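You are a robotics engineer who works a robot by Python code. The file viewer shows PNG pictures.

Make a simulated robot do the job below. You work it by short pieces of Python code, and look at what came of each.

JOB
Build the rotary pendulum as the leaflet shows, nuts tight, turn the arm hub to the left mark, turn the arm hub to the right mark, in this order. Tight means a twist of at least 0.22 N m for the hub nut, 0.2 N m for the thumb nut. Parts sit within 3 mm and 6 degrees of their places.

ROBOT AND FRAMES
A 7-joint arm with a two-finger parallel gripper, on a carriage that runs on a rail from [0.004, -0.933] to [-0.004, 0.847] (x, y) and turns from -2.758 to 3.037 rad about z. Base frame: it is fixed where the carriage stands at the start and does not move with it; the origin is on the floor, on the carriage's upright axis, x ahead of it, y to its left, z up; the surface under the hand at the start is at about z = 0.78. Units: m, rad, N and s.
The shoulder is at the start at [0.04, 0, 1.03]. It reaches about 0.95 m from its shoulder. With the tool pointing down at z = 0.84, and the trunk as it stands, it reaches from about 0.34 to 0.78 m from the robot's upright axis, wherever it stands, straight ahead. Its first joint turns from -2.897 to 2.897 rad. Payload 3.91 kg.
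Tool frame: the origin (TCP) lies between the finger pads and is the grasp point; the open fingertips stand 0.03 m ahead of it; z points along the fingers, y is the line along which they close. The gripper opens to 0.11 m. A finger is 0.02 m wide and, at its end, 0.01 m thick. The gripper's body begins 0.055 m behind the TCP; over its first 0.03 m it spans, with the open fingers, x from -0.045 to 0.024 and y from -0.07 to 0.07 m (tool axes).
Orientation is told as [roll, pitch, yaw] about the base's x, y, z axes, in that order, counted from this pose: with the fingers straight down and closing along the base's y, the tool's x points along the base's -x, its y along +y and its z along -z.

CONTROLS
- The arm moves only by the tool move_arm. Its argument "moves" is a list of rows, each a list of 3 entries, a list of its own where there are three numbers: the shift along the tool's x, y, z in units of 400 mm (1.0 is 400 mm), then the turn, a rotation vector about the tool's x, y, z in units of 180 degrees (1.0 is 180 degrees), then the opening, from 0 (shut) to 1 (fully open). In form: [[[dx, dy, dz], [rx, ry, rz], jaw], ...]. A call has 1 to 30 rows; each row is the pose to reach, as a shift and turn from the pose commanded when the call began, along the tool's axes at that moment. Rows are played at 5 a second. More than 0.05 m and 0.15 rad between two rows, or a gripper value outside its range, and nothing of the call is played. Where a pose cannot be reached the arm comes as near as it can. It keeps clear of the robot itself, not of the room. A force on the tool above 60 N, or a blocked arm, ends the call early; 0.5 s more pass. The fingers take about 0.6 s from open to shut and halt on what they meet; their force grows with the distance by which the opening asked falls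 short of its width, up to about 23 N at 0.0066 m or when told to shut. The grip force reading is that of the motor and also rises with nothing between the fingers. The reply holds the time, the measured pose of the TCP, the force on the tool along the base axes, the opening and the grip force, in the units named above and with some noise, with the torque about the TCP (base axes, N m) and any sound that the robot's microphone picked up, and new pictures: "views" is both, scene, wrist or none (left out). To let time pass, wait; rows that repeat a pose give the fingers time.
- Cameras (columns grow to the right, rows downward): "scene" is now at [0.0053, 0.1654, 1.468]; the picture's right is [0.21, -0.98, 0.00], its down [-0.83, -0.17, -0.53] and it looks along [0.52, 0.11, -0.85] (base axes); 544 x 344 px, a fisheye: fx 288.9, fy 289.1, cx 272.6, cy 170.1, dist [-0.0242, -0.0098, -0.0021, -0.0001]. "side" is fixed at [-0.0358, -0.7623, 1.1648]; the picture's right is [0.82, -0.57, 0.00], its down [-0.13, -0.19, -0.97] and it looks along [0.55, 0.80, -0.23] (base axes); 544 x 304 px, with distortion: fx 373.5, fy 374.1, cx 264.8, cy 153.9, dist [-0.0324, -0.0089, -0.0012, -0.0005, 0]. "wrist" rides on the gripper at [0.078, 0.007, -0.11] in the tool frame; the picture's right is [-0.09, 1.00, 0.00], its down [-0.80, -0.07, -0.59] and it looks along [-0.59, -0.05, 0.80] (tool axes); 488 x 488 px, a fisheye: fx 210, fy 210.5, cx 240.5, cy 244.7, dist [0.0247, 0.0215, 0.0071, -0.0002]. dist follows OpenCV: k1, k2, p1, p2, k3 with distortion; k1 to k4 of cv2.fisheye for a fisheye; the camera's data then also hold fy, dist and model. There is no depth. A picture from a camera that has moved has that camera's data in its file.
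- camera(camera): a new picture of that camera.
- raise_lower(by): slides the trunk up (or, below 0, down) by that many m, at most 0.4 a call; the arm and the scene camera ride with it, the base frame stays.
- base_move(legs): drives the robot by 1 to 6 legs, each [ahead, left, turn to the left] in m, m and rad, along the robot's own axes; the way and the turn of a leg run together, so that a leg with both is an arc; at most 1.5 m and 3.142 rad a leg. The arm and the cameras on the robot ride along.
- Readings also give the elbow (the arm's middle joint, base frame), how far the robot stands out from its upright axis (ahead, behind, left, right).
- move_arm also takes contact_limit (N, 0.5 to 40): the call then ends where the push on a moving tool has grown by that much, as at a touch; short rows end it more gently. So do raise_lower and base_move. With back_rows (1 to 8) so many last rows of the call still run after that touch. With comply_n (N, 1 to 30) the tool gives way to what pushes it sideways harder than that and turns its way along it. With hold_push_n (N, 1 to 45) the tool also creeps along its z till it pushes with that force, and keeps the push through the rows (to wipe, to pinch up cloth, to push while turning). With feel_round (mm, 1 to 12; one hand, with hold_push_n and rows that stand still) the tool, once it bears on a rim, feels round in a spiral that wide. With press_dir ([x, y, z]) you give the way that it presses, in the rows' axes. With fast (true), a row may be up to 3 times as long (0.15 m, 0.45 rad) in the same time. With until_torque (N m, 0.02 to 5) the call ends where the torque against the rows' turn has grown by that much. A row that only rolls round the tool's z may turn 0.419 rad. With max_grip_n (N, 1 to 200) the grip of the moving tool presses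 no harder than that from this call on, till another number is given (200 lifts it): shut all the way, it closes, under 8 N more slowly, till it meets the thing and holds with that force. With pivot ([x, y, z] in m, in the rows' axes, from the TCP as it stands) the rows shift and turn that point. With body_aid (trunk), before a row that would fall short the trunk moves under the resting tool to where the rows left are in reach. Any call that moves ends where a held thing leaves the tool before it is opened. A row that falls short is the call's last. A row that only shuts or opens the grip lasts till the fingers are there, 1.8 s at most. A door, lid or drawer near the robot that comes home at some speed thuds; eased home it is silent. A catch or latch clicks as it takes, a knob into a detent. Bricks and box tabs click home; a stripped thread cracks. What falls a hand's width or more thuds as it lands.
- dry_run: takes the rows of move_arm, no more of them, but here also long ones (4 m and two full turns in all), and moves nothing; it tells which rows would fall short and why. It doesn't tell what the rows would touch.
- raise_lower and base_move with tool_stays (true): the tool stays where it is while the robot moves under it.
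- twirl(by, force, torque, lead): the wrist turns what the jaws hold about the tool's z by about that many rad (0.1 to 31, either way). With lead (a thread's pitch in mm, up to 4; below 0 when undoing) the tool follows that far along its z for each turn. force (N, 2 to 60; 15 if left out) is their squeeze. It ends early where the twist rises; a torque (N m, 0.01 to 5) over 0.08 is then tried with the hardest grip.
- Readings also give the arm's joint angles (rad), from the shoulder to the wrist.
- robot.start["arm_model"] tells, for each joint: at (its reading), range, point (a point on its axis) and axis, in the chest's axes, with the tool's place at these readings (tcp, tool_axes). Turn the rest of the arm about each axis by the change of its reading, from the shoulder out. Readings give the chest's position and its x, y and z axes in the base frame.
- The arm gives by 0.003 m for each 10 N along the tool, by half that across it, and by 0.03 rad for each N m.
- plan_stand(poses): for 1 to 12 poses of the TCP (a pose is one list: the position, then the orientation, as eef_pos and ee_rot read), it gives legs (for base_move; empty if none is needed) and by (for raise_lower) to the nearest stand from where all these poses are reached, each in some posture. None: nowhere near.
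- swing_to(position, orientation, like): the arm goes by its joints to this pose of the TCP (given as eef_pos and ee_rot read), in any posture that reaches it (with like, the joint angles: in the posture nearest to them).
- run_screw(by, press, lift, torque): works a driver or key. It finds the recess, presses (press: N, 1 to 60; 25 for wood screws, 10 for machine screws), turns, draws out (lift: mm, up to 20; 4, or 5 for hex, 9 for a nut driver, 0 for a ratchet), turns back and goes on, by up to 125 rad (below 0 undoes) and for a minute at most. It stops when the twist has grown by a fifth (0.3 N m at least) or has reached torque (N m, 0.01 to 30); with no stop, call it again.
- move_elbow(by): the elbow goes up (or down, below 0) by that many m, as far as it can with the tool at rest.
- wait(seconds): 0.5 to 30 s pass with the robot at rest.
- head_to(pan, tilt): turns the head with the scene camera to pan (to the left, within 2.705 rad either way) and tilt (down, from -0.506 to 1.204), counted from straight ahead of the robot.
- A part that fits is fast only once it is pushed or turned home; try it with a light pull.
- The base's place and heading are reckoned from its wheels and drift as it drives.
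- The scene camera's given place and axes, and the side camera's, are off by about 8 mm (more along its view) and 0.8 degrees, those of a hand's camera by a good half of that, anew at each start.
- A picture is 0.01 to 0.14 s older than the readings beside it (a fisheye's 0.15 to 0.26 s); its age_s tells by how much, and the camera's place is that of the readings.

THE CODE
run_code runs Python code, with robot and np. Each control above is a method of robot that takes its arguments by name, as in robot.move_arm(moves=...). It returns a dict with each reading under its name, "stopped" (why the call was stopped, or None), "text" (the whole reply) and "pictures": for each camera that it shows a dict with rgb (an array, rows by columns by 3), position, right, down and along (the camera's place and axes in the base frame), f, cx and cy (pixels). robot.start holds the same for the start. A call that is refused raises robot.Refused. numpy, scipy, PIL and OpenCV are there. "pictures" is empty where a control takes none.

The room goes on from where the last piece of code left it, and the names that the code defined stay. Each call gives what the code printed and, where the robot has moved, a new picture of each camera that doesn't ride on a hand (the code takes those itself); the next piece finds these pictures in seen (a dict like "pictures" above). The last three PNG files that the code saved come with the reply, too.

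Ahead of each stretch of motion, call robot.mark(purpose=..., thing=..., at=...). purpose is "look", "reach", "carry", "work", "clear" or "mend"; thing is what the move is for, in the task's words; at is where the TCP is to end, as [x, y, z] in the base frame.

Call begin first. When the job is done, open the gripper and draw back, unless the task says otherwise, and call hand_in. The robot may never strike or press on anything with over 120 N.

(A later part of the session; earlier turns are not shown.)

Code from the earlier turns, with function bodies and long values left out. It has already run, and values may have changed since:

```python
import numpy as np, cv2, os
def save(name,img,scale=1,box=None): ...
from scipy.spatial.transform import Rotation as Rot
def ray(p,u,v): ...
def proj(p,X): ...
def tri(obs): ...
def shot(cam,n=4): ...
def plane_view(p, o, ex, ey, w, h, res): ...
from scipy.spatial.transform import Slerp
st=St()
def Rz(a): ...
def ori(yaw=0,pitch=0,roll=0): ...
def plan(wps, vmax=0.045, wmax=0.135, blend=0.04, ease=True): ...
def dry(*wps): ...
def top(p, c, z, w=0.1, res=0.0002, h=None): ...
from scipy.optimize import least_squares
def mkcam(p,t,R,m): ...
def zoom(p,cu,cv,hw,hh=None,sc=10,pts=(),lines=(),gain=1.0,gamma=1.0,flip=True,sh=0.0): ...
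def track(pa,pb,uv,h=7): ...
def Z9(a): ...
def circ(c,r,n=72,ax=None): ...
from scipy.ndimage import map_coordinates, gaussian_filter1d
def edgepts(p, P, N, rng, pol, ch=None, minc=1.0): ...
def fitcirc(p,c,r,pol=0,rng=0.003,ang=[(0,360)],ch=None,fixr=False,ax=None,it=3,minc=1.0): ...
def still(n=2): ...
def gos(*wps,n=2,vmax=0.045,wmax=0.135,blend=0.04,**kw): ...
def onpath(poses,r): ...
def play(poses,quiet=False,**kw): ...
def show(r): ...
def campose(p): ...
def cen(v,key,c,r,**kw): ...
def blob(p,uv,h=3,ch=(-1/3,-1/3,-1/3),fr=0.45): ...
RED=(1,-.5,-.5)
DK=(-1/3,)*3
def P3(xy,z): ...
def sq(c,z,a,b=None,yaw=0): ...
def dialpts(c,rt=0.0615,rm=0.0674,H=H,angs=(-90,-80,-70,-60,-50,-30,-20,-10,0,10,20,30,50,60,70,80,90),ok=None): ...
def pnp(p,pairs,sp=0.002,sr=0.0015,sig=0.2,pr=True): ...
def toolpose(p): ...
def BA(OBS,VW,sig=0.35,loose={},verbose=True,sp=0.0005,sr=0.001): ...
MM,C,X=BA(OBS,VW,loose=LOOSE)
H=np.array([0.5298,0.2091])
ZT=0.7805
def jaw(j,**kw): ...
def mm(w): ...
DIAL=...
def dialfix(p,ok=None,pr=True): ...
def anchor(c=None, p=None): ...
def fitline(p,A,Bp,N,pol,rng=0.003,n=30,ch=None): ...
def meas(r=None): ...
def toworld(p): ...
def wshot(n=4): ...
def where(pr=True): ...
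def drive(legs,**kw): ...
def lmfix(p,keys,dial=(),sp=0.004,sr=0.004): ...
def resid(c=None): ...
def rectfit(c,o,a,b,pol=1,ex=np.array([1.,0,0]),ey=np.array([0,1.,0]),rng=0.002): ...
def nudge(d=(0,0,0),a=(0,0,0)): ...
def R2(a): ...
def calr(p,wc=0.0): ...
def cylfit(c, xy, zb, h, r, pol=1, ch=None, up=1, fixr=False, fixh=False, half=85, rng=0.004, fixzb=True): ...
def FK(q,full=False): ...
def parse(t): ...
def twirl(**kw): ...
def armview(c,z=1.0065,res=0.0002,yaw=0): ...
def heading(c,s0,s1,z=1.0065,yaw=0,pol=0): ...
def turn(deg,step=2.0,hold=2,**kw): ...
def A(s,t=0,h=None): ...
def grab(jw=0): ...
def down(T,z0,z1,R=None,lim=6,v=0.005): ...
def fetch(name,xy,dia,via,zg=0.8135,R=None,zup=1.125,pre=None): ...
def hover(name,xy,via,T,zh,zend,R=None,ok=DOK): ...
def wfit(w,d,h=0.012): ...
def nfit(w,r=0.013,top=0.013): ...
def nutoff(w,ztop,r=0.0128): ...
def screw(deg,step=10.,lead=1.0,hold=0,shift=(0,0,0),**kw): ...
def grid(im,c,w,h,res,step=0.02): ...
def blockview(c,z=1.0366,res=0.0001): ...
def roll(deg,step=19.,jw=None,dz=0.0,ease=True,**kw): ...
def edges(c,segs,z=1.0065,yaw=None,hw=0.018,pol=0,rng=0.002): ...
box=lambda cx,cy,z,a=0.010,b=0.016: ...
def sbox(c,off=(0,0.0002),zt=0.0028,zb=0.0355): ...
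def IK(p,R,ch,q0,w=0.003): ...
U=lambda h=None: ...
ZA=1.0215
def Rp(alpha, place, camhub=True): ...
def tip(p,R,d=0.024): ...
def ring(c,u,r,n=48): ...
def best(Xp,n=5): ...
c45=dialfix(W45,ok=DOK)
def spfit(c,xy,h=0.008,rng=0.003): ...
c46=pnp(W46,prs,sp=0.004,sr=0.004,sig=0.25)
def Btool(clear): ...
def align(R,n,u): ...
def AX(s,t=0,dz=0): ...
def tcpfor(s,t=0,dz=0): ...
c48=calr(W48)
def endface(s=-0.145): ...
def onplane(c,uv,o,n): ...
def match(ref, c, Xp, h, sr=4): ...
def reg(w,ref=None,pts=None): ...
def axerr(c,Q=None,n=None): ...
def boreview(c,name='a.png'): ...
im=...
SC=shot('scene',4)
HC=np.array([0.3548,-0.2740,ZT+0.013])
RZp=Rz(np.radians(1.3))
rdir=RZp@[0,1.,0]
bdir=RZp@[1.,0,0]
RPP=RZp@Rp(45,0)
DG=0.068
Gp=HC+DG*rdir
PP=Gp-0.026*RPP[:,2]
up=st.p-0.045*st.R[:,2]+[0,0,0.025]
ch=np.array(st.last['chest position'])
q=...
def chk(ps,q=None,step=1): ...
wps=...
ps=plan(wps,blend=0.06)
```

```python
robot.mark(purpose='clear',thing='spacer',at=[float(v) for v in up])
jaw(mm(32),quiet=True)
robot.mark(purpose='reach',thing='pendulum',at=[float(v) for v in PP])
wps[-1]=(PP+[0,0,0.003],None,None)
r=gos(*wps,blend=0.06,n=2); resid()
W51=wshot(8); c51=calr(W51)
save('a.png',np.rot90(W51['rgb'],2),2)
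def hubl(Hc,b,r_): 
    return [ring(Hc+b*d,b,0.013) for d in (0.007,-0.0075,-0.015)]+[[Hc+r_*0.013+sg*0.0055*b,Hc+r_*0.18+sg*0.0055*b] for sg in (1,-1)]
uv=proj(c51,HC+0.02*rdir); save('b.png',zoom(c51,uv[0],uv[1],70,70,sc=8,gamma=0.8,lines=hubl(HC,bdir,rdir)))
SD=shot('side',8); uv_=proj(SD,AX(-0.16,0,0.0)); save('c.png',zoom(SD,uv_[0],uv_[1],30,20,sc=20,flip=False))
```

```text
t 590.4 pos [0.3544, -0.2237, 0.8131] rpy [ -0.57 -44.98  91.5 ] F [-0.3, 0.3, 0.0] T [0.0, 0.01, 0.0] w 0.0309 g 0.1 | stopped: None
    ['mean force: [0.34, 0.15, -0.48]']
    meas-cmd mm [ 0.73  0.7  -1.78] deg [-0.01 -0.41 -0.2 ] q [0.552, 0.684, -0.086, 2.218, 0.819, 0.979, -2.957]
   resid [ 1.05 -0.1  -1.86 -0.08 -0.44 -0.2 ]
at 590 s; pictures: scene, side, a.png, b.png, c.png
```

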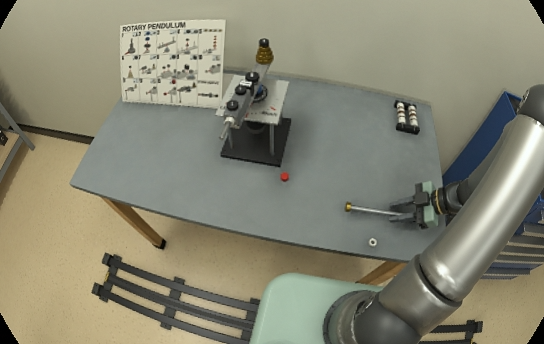

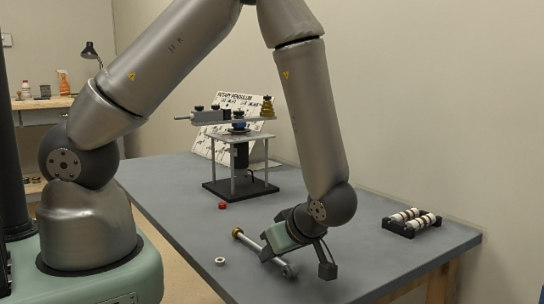

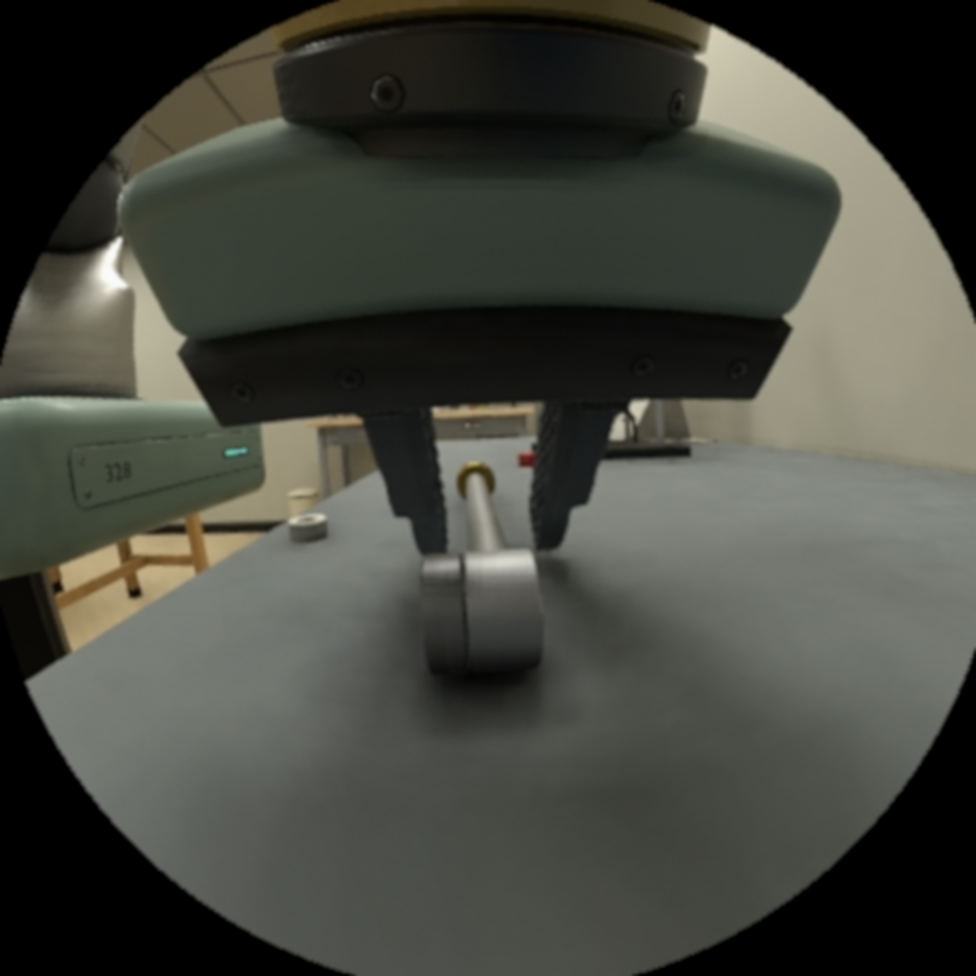

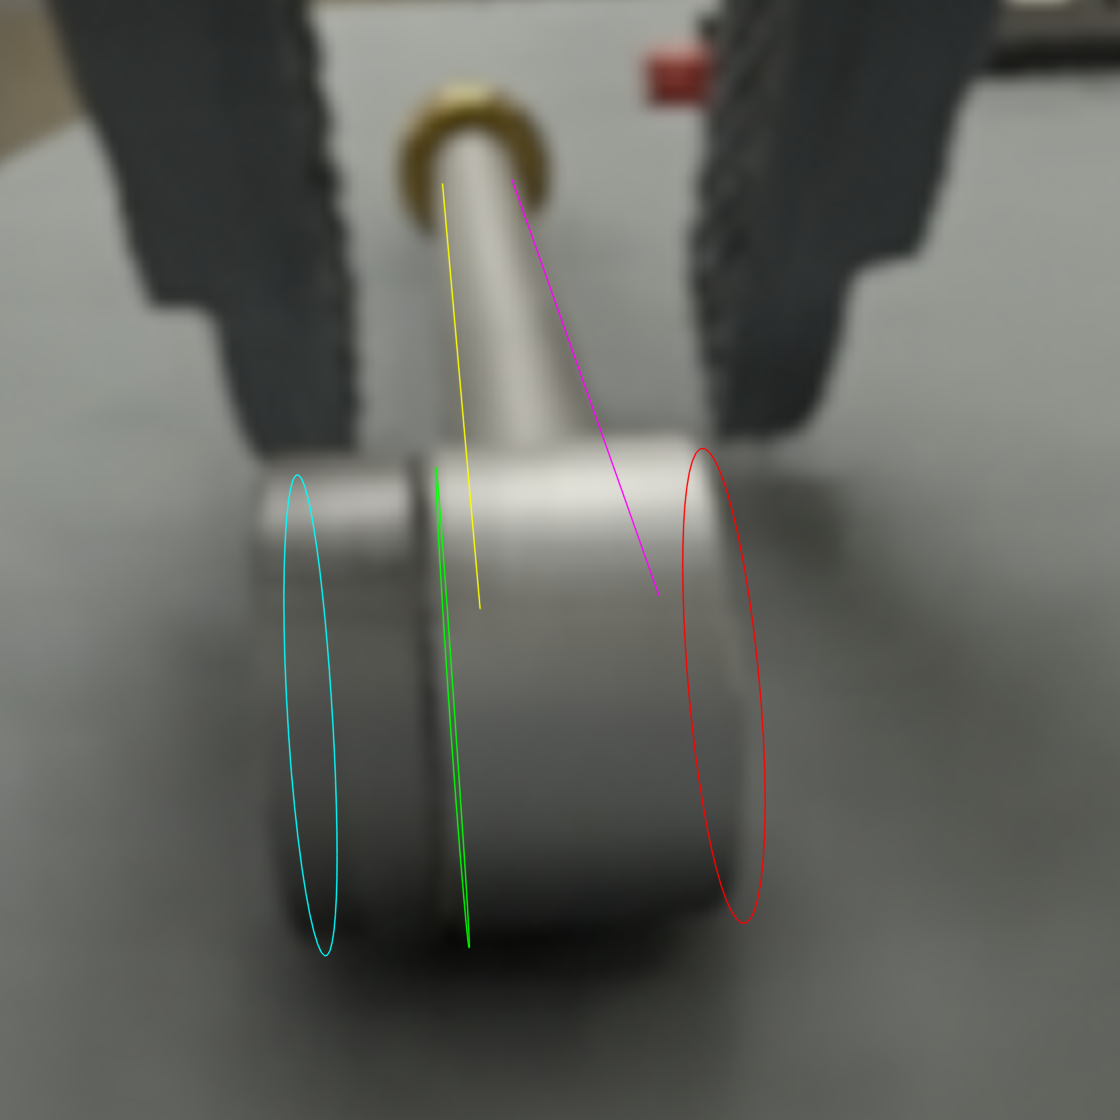

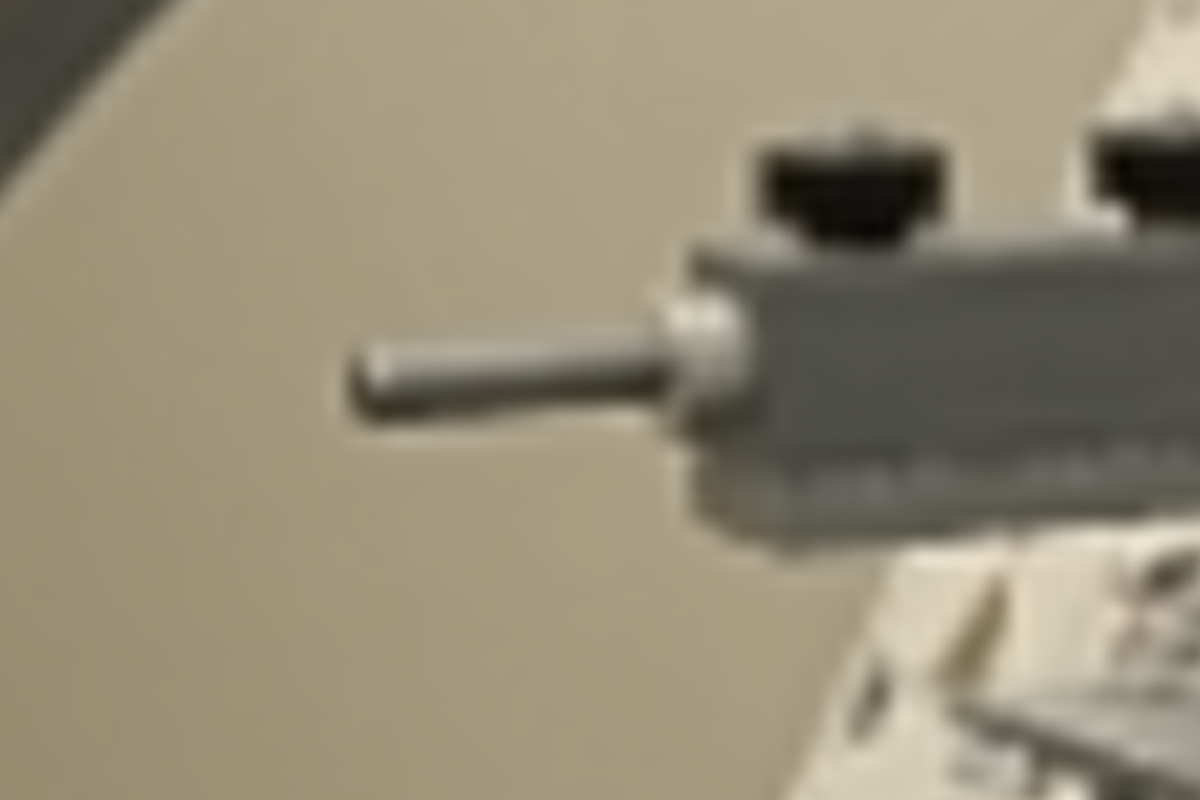

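```python
nudge((1.0,-0.1,-2.3))
r=play([(st.p+np.array([-0.0013,0,-0.0003]),st.R,mm(19))],quiet=True)
r=grab()
G2=wshot(10); cg2=calr(G2)
uv=proj(cg2,HC+0.02*rdir); save('b.png',zoom(cg2,uv[0],uv[1],70,70,sc=8,gamma=0.7,lines=hubl(HC,bdir,rdir)))
save('a.png',zoom(cg2,uv[0],uv[1]-15,45,45,sc=12,gamma=0.6))
```

```text
t 591.7 pos [0.3545, -0.2234, 0.812] rpy [ -0.57 -44.98  91.5 ] F [0.2, -0.2, -0.1] T [0.01, -0.02, 0.02] w 0.0112 g 22.5 | stopped: None
    ['mean force: [0.26, -0.22, 0.33]']
    meas-cmd mm [ 1.13  1.1  -0.28] deg [-0.01 -0.41 -0.2 ] q [0.579, 0.681, -0.056, 2.222, 0.801, 0.967, -2.943]
   grip z 0.8126
at 592 s; pictures: scene, side, b.png, a.png
```

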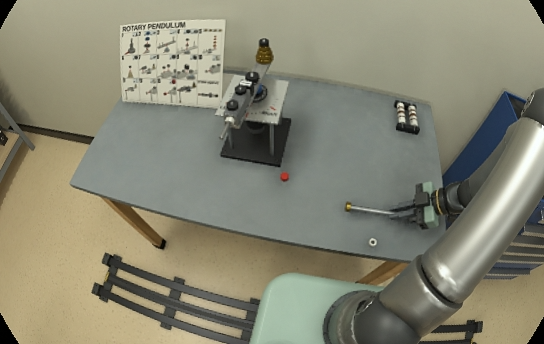

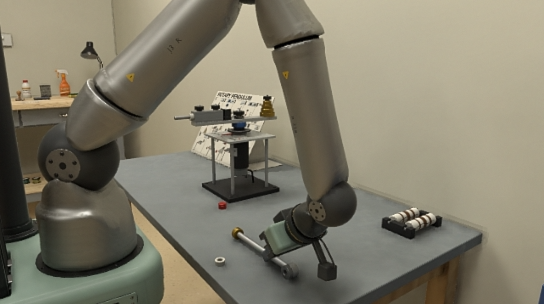

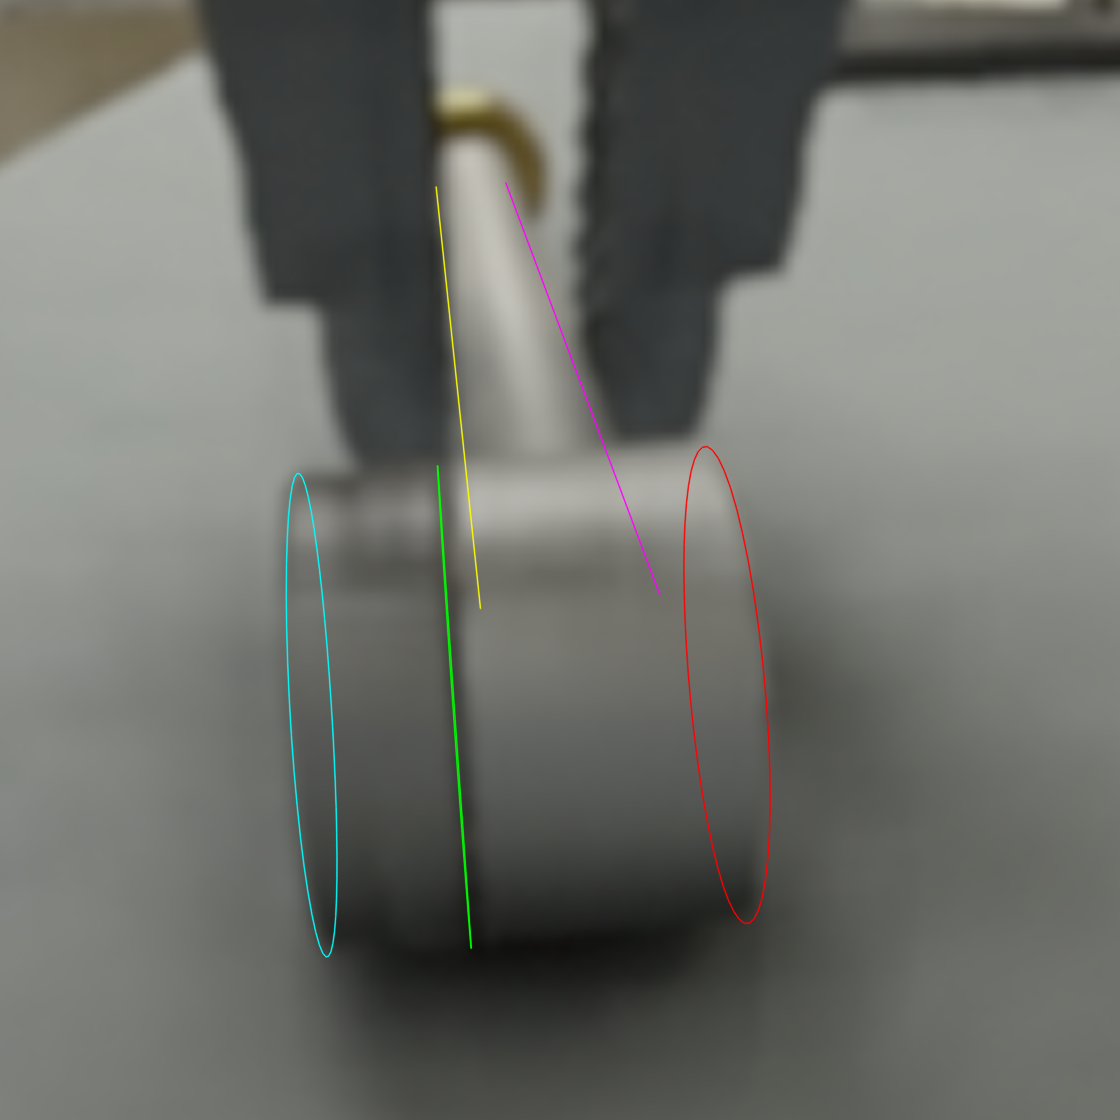

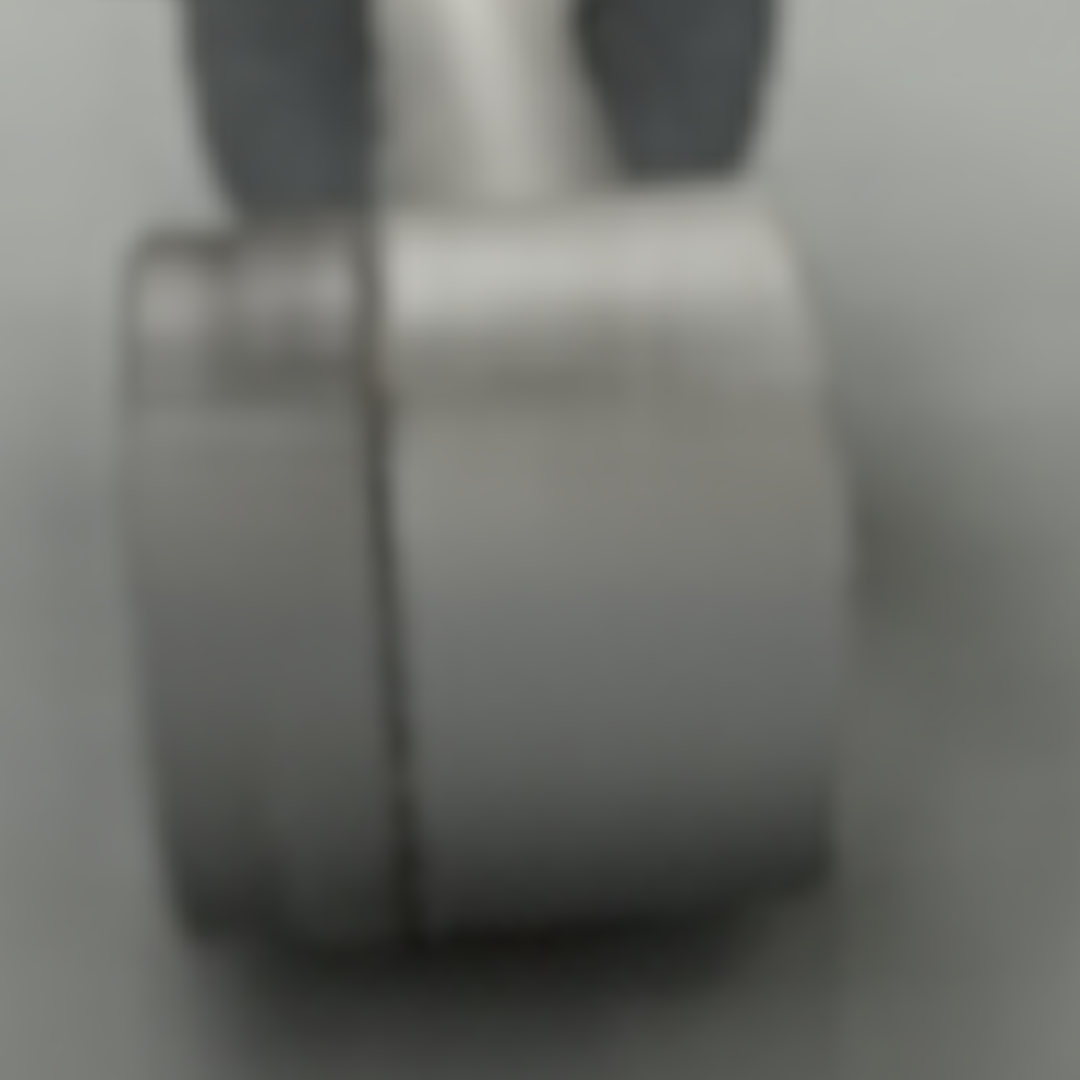

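```python
Rt=cg2['Rt']; Ht=Rt.T@(HC+0.0005*bdir-cg2['t']); bt=Rt.T@bdir; rt=Rt.T@rdir; print(Ht,bt,rt)
def frame(b,r_): b=b/np.linalg.norm(b); r_=r_-b*(b@r_); r_/=np.linalg.norm(r_); return np.stack([b,r_,np.cross(b,r_)],1)
AH=-3.9
RH=frame(U(),np.array([0,0,-1.]))@frame(bt,rt).T
def ptcp(s,t=0,dz=0): return AX(s,t,dz)-RH@(Ht+0.007*bt)
print(ptcp(-0.206),ptcp(-0.155))
sl=Slerp([0,1],Rot.from_matrix([st.R,RH])); Ri=lambda u:sl(u).as_matrix()
wps=[(st.p+[0,0.01,0.09],Ri(0.08),None),(np.array([0.34,0.02,1.05]),Ri(0.6),None),(ptcp(-0.24,-0.01,0.085),RH,None),(ptcp(-0.232,0,0.0),None,None),(ptcp(-0.207),None,None)]
ps=plan(wps,vmax=0.038,wmax=0.11,blend=0.04); print(len(ps))
dry(*(ps[:28]+[(ptcp(-0.155),RH,0)])); qq=chk(ps,step=3)
# clearances
def boxpts():
    g=lambda a,b,n:np.linspace(a,b,n)
    P=[[x,y,z] for x in g(-0.045,0.03,6) for y in g(-0.07,0.07,9) for z in (-0.055,-0.08,-0.10)]
    P+=[[x,y,z] for x in (-0.01,0,0.01) for y in (-0.024,-0.016,0.016,0.024) for z in g(-0.055,0.002,7)]+[[x,y,z] for x in (-0.01,0,0.01) for y in (-0.017,0,0.017) for z in g(0.002,0.03,4)]
    P+=[[x,y,z] for x in g(0.04,0.105,5) for y in (-0.01,0.025) for z in (-0.103,-0.135)]
    return np.array(P)
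HP=boxpts()
def dbox(P,lo,hi): return np.linalg.norm(np.maximum(0,np.maximum(np.array(lo)-P,P-np.array(hi))),axis=1).min()
def clear(p,R,extra=None,h=None):
    P=p+(HP if extra is None else np.vstack([HP,extra]))@R.T; Q=(P-P3(H,0))@Rz(np.radians(AH if h is None else h))
    return dict(axle=dbox(Q,(-0.2,-0.005,1.0165),(-0.145,0.005,1.0265)),block=dbox(Q,(-0.145,-0.018,0.9985),(0.126,0.018,1.055)),dial=dbox(P,(0.45,0.129,0.79),(0.61,0.289,0.957)),table=P[:,2].min()-ZT)
rodp=np.array([Ht+rt*d+bt*e+np.cross(bt,rt)*f for d in (0.04,0.1,0.15,0.197) for e in (-0.013,0.013) for f in (-0.013,0.013)])
for p,R,j in ps[2:]+[(ptcp(-0.18),RH,0),(ptcp(-0.155),RH,0)]: print(np.round(p,3),{k:round(v*1000) for k,v in clear(p,R,rodp).items()})
```

```text
[ 0.0487 -0.0003 -0.0217] [ 0.0037 -1.      0.0073] [-0.7079  0.0026  0.7063]
[0.3183 0.2426 0.9717] [0.3692 0.2392 0.9717]
20
every row is in reach
[ 0.353 -0.222  0.835] [ 0.56  0.6  -0.07  2.24  0.77  0.98 -2.88] 0.0
[ 0.351 -0.177  0.926] [ 0.46  0.22  0.04  2.36  0.6   0.91 -2.47] 0.0
[ 0.346 -0.083  0.985] [ 0.21 -0.04  0.24  2.37  0.29  0.84 -1.73] 0.0
[0.339 0.011 1.041] [-0.05 -0.04  0.46  2.17 -0.09  1.08 -0.99] 0.0
[0.314 0.118 1.053] [-0.39  0.24  0.57  1.91 -0.35  1.44 -0.44] 0.0
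[0.288 0.222 1.05 ] [-0.7   0.6   0.59  1.52 -0.47  1.88 -0.14] 0.0
[0.302 0.244 0.972] [-0.87  0.73  0.34  1.48 -0.43  1.75 -0.19] 0.0
[0.317 0.243 0.972] [-0.88  0.74  0.3   1.45 -0.44  1.75 -0.23] 0.0
[ 0.353 -0.203  0.903] {'axle': 308, 'block': 288, 'dial': 207, 'table': 69}
[ 0.351 -0.177  0.926] {'axle': 284, 'block': 265, 'dial': 187, 'table': 77}
[ 0.349 -0.146  0.946] {'axle': 260, 'block': 240, 'dial': 165, 'table': 82}
[ 0.348 -0.115  0.965] {'axle': 237, 'block': 217, 'dial': 146, 'table': 89}
[ 0.346 -0.083  0.985] {'axle': 214, 'block': 194, 'dial': 130, 'table': 96}
[ 0.344 -0.052  1.005] {'axle': 193, 'block': 173, 'dial': 118, 'table': 105}
[ 0.342 -0.021  1.024] {'axle': 172, 'block': 153, 'dial': 108, 'table': 116}
[0.339 0.011 1.041] {'axle': 153, 'block': 134, 'dial': 103, 'table': 125}
[0.333 0.045 1.05 ] {'axle': 132, 'block': 107, 'dial': 104, 'table': 127}
[0.324 0.082 1.052] {'axle': 96, 'block': 69, 'dial': 113, 'table': 125}
[0.314 0.118 1.053] {'axle': 66, 'block': 35, 'dial': 122, 'table': 123}
[0.305 0.155 1.054] {'axle': 51, 'block': 23, 'dial': 132, 'table': 123}
[0.295 0.191 1.055] {'axle': 32, 'block': 31, 'dial': 140, 'table': 125}
[0.288 0.222 1.05 ] {'axle': 24, 'block': 46, 'dial': 134, 'table': 121}
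[0.287 0.238 1.026] {'axle': 21, 'block': 43, 'dial': 118, 'table': 99}
[0.291 0.242 0.993] {'axle': 22, 'block': 31, 'dial': 97, 'table': 65}
[0.302 0.244 0.972] {'axle': 32, 'block': 24, 'dial': 80, 'table': 44}
[0.317 0.243 0.972] {'axle': 32, 'block': 19, 'dial': 66, 'table': 44}
[0.344 0.241 0.972] {'axle': 32, 'block': 19, 'dial': 43, 'table': 44}
[0.369 0.239 0.972] {'axle': 32, 'block': 10, 'dial': 28, 'table': 44}
at 592 s; pictures: scene, side
```

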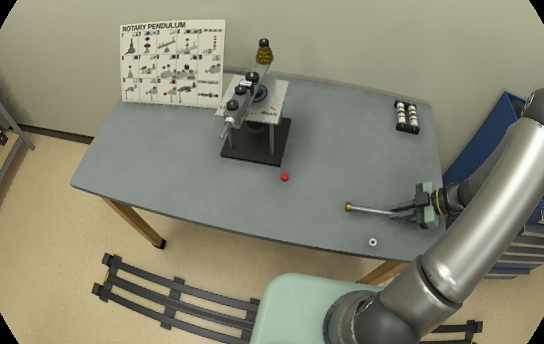

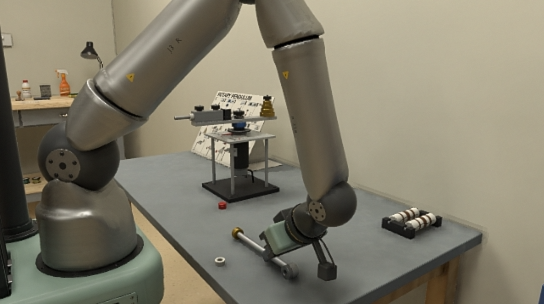

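```python
robot.mark(purpose='carry',thing='pendulum',at=[float(v) for v in ptcp(-0.155)])
wps=[(st.p+[0,0.01,0.09],Ri(0.08),None),(np.array([0.335,0.02,1.06]),Ri(0.6),None),(ptcp(-0.248,-0.01,0.092),RH,None),(ptcp(-0.235,0,0.0),None,None),(ptcp(-0.208),None,None)]
r=gos(*wps,vmax=0.038,wmax=0.11,blend=0.04); resid()
W52=wshot(10); c52=calr(W52)
save('a.png',np.rot90(W52['rgb'],2),2)
def pview(c,name='b.png',ss=-0.155):
    Hc=c['t']+c['Rt']@Ht; b=c['Rt']@bt
    uv=proj(c,AX(-0.19)); save(name,zoom(c,uv[0],uv[1],100,55,sc=8,gamma=0.7,lines=[ring(Hc+b*d,b,0.013) for d in (0.007,-0.0075,-0.015)]+[ring(AX(s),U(),r_) for s,r_ in ((-0.1995,0.005),(ss,0.005),(ss,0.01),(-0.145,0.01))]))
pview(c52); axerr(c52,Ht+0.007*bt,bt)
SD=shot('side',12); uv_=proj(SD,AX(-0.19,0,-0.01)); save('c.png',zoom(SD,uv_[0],uv_[1],30,22,sc=20,flip=False))
```

```text
t 596.4 pos [0.3153, 0.2457, 0.9748] rpy [-0.4  44.81 85.83] F [-0.4, -0.5, -1.0] T [0.02, -0.02, 0.01] w 0.0112 g 22.9 | stopped: None
    ['mean force: [0.43, 0.0, -1.94]']
    meas-cmd mm [-1.02  2.92  3.12] deg [ 0.25 -0.15 -0.43] q [-0.728, 0.791, 0.56, 1.436, -0.546, 1.822, -0.11]
   resid [-1.62  2.95  3.03  0.22 -0.1  -0.34]
part front: s -210.0  t 2.59  dz 2.96 mm; axis yaw -0.34 pitch(up) 0.09 deg
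at 596 s; pictures: scene, side, a.png, b.png, c.png
```

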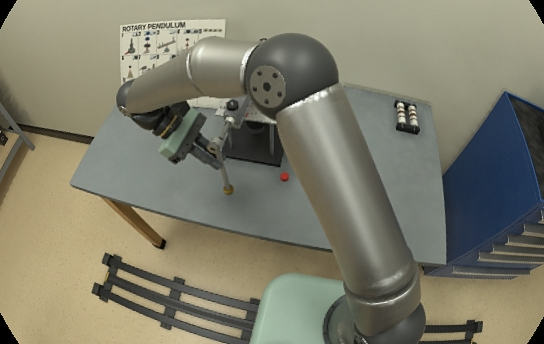

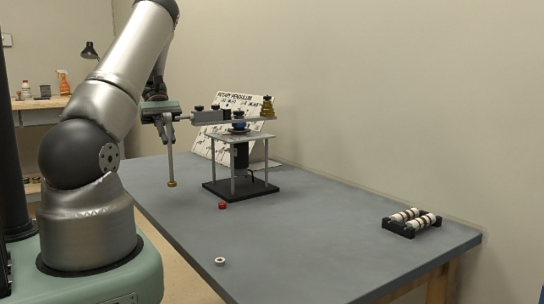

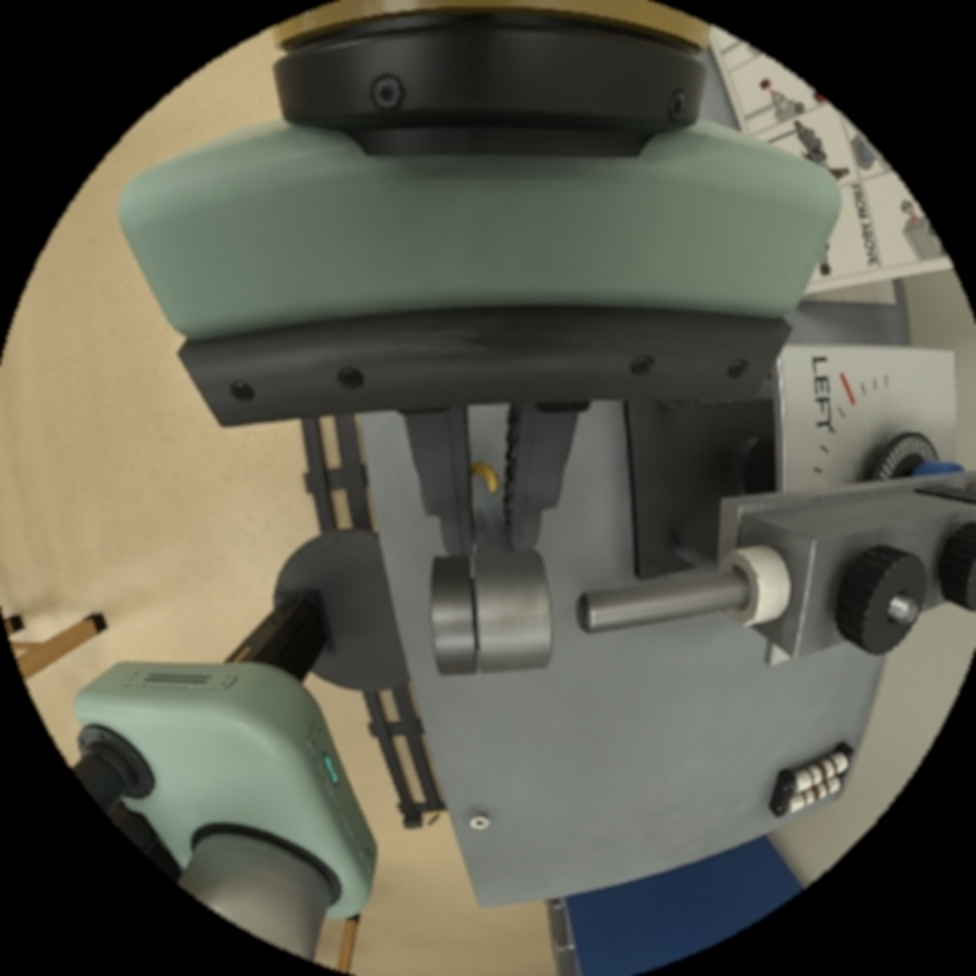

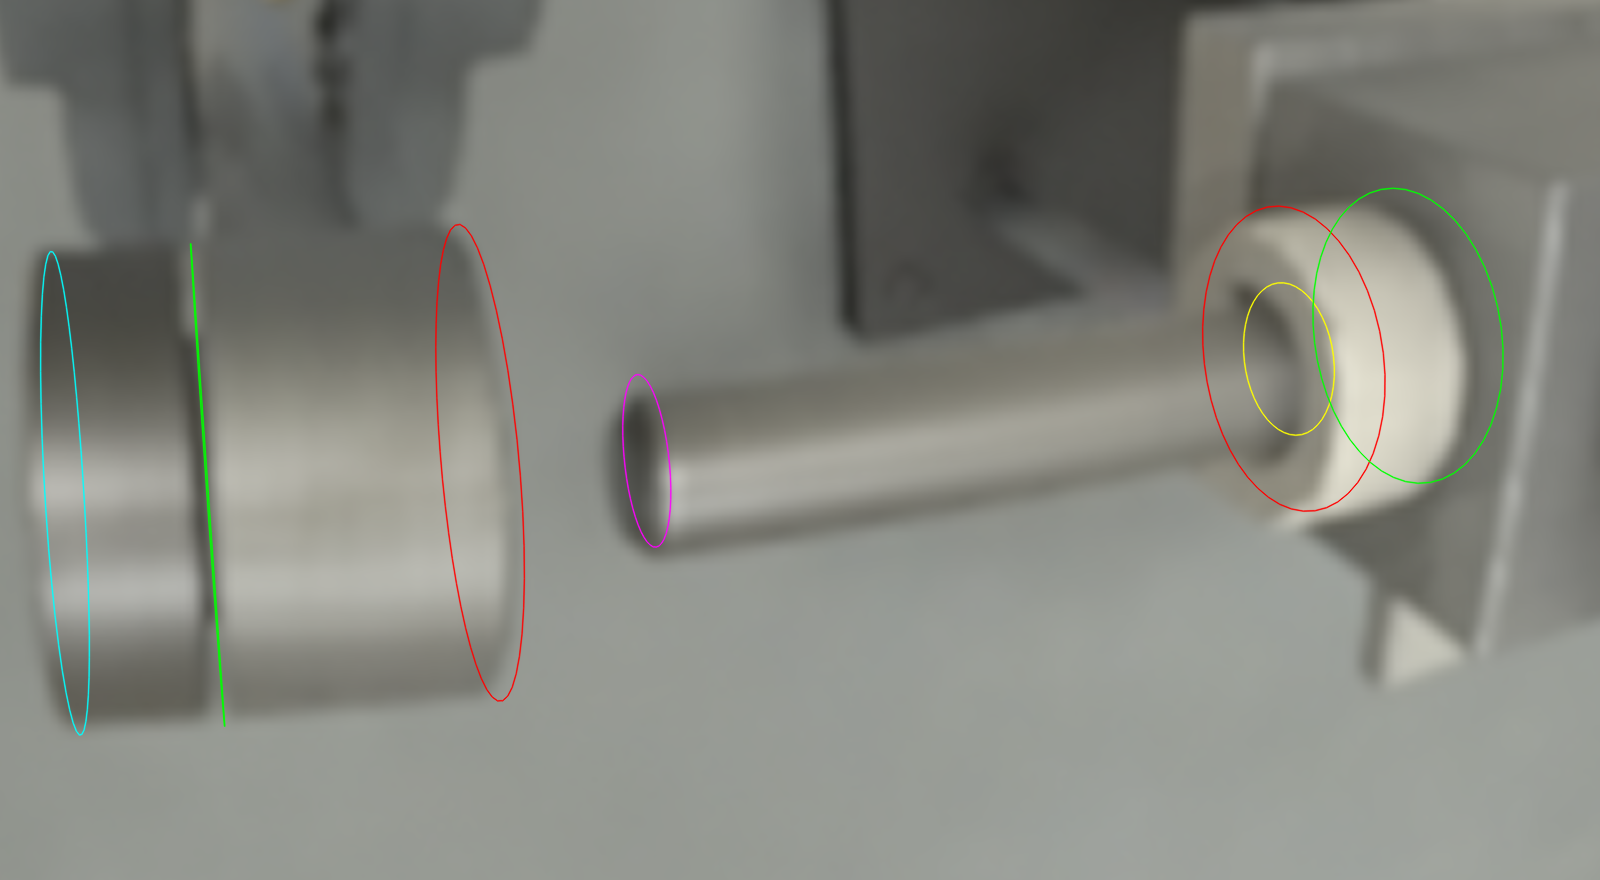

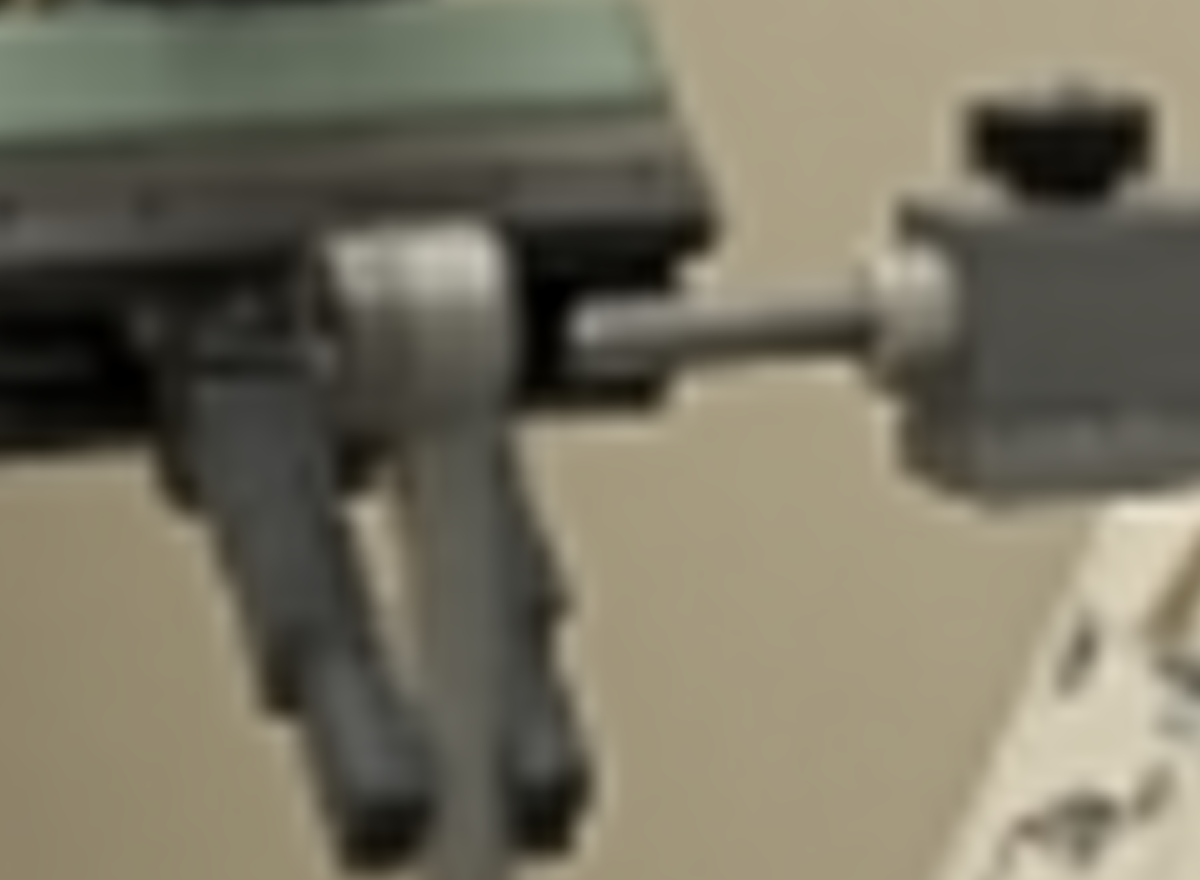

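```python
uv=proj(c52,AX(-0.19)); zoom(c52,uv[0],uv[1],100,55,sc=8); inv52=zoom.inv
CN=[((0,0.016,1.0366),inv52(1559,185)),((0,-0.016,1.0366),inv52(1483,653)),((1,0.018,1.0065),inv52(1255,45)),((1,0.018,0.9985),inv52(1188,14))]
def pfit(w,corners=(),pr=True,fixh=False):
    global AHf
    c=calr(w); prs=[]
    for a in (20,30,50,60,70,80,90):
        X_=DIAL[a]; uv=proj(c,X_); red=abs(a)==60
        q=blob(w,uv,h=(9 if red else 3.5),ch=RED if red else DK)
        if np.linalg.norm(q-uv)<4: prs.append((X_,q))
    q,_=fitcirc(c,[0.2645,-0.1605,0.7905],0.0105,pol=-1,rng=0.005); prs.append((np.array([0.2645,-0.1605,0.7905]),proj(c,q)))
    # the axle's outline as planes through the camera
    rays=[]
    for sg in (1,-1):
        P=np.array([AX(s) for s in np.linspace(-0.196,-0.172,14)]); n=np.cross(P[0]-c['position'],U()); n*=sg/np.linalg.norm(n)
        E,_=edgepts(c,P+0.0049*n,np.tile(n,(len(P),1)),0.002,1); rays+=[(sg,proj(c,e)) for e in E]
    t0,R0_=c['t'],c['Rt']; Xs=np.array([a for a,b in prs]); us=np.array([b for a,b in prs])
    cam=lambda x:mkcam(w,t0+x[:3],Rot.from_rotvec(x[3:6]).as_matrix()@R0_,MM)
    def f(x):
        k=cam(x); h=AH+np.degrees(x[6]); o=[x[:3]/0.002,x[3:6]/0.002,[x[6]/(1e-5 if fixh else 0.01),x[7]/0.001,x[8]/0.001,x[9]/0.0005],(proj(k,Xs)-us).ravel()/0.3]
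        for (i,t,z),uv in corners: o.append((proj(k,P3(A(-0.145+x[7+i],t,h),z))-uv)/0.7)
        o0=P3(H,ZA); u=U(h)
        for sg,uv in rays:
            d=ray(k,*uv); n=np.cross(d,u); n/=np.linalg.norm(n); o.append([(abs((k['position']-o0)@n)-0.0049-x[9])/0.0003])
        return np.concatenate(o)
    s=least_squares(f,np.zeros(10),loss='soft_l1',x_scale=0.001); k=cam(s.x); AHf=AH+np.degrees(s.x[6])
    sd=np.sqrt(np.diag(np.linalg.inv(s.jac.T@s.jac)))
    print('shift mm',np.round(s.x[:3]*1000,2),'+-',np.round(sd[:3]*1000,2),'rot',np.round(np.degrees(s.x[3:6]),2),'AH',round(AHf,2),'ends/r',np.round(s.x[7:]*1000,2),'n',len(prs),len(rays))
    print('  ',[np.round(proj(k,a)-b,1).tolist() for a,b in prs],[np.round(proj(k,P3(A(-0.145+s.x[7+i],t,AHf),z))-uv,1).tolist() for (i,t,z),uv in corners])
    return k
k1=pfit(W52); k2=pfit(W52,CN)
AH=AHf; axerr(k2,Ht+0.007*bt,bt); pview(k2,ss=-0.157)
```

```text
circle [ 0.2646 -0.1574  0.7905] dia mm 21.02 n 90 / 90 mad 0.23
shift mm [1.04 0.02 0.76] +- [0.71 0.3  0.6 ] rot [-0.12  0.07 -0.04] AH -3.49 ends/r [ 0.    0.   -0.09] n 8 25
   [[-0.3, -0.0], [-0.0, 0.1], [0.0, 0.2], [-0.2, -0.3], [0.1, -0.1], [0.2, 0.5], [0.1, -0.2], [0.1, -0.1]] []
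circle [ 0.2646 -0.1574  0.7905] dia mm 21.02 n 90 / 90 mad 0.23
shift mm [ 1.14 -0.02  0.9 ] +- [0.67 0.3  0.58] rot [-0.1   0.13 -0.04] AH -3.46 ends/r [-0.23 -1.53 -0.08] n 8 25
   [[-0.3, -0.0], [0.0, 0.1], [0.1, 0.2], [-0.1, -0.3], [0.1, -0.1], [0.2, 0.5], [0.1, -0.2], [0.1, -0.1]] [[-0.5, 0.4], [0.2, -1.4], [0.1, -0.5], [-0.7, -1.8]]
part front: s -208.8  t 4.33  dz 3.89 mm; axis yaw -0.82 pitch(up) -0.03 deg
at 596 s; pictures: b.png
```

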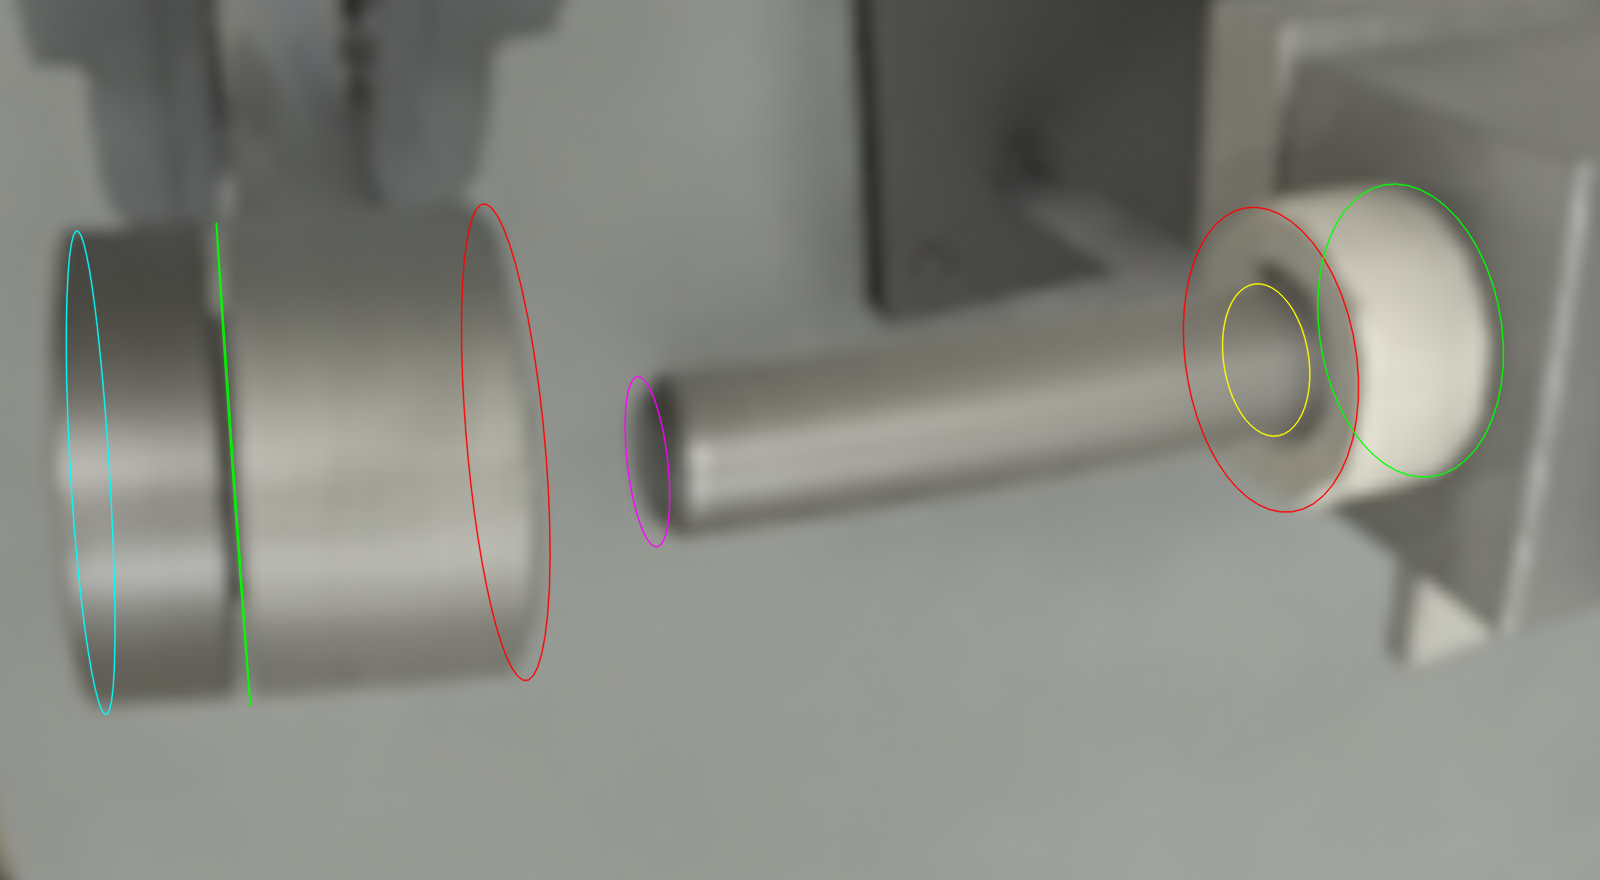

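```python
SD=shot('side',24); SC=shot('scene',24)
def prof(cam,s,L=0.022,hw=0.002):
    P=AX(s); n=np.cross(U(),P-cam['position']); n/=np.linalg.norm(n); n*=np.sign(n[2]); z=np.arange(-L,L,0.0002); g=np.asarray(cam['rgb'],np.float32).mean(2)
    o=[]
    for ds in np.linspace(-hw,hw,7):
        uv=proj(cam,P+ds*U()+z[:,None]*n); o.append(map_coordinates(g,[uv[:,1],uv[:,0]],order=3))
    return z,np.mean(o,0),n
import matplotlib; matplotlib.use('Agg'); import matplotlib.pyplot as plt
```

```text
Traceback (most recent call last):
  File "code136", line 9, in <module>
    import matplotlib; matplotlib.use('Agg'); import matplotlib.pyplot as plt
    ^^^^^^^^^^^^^^^^^
ModuleNotFoundError: No module named 'matplotlib'
at 596 s; pictures: none, as the robot has not moved
```

```python
def axview(cam,off=np.zeros(3),s0=-0.19,w=0.11,h=0.05,res=0.0001):
    P=AX(s0)+off; n=np.cross(U(),P-cam['position']); n/=np.linalg.norm(n); n*=np.sign(n[2])
    im=plane_view(cam,P,U(),-n,w,h,res); im=np.ascontiguousarray((255*(im/255)**0.7).astype(np.uint8))
    for k in range(-20,21,5): cv2.line(im,(0,int(h/2/res-k*0.001/res)),(30 if k else 60,int(h/2/res-k*0.001/res)),(255,0,0),1)
    return im,n
a,n1=axview(SD,np.array([0.003,0,0.004])); b,n2=axview(SC,np.array([0,-0.018,0])); print(n1,n2)
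save('a.png',np.vstack([a,b]),1.3)
```

```text
[0.0083 0.1372 0.9905] [0.0553 0.9142 0.4015]
at 596 s; pictures: a.png
```

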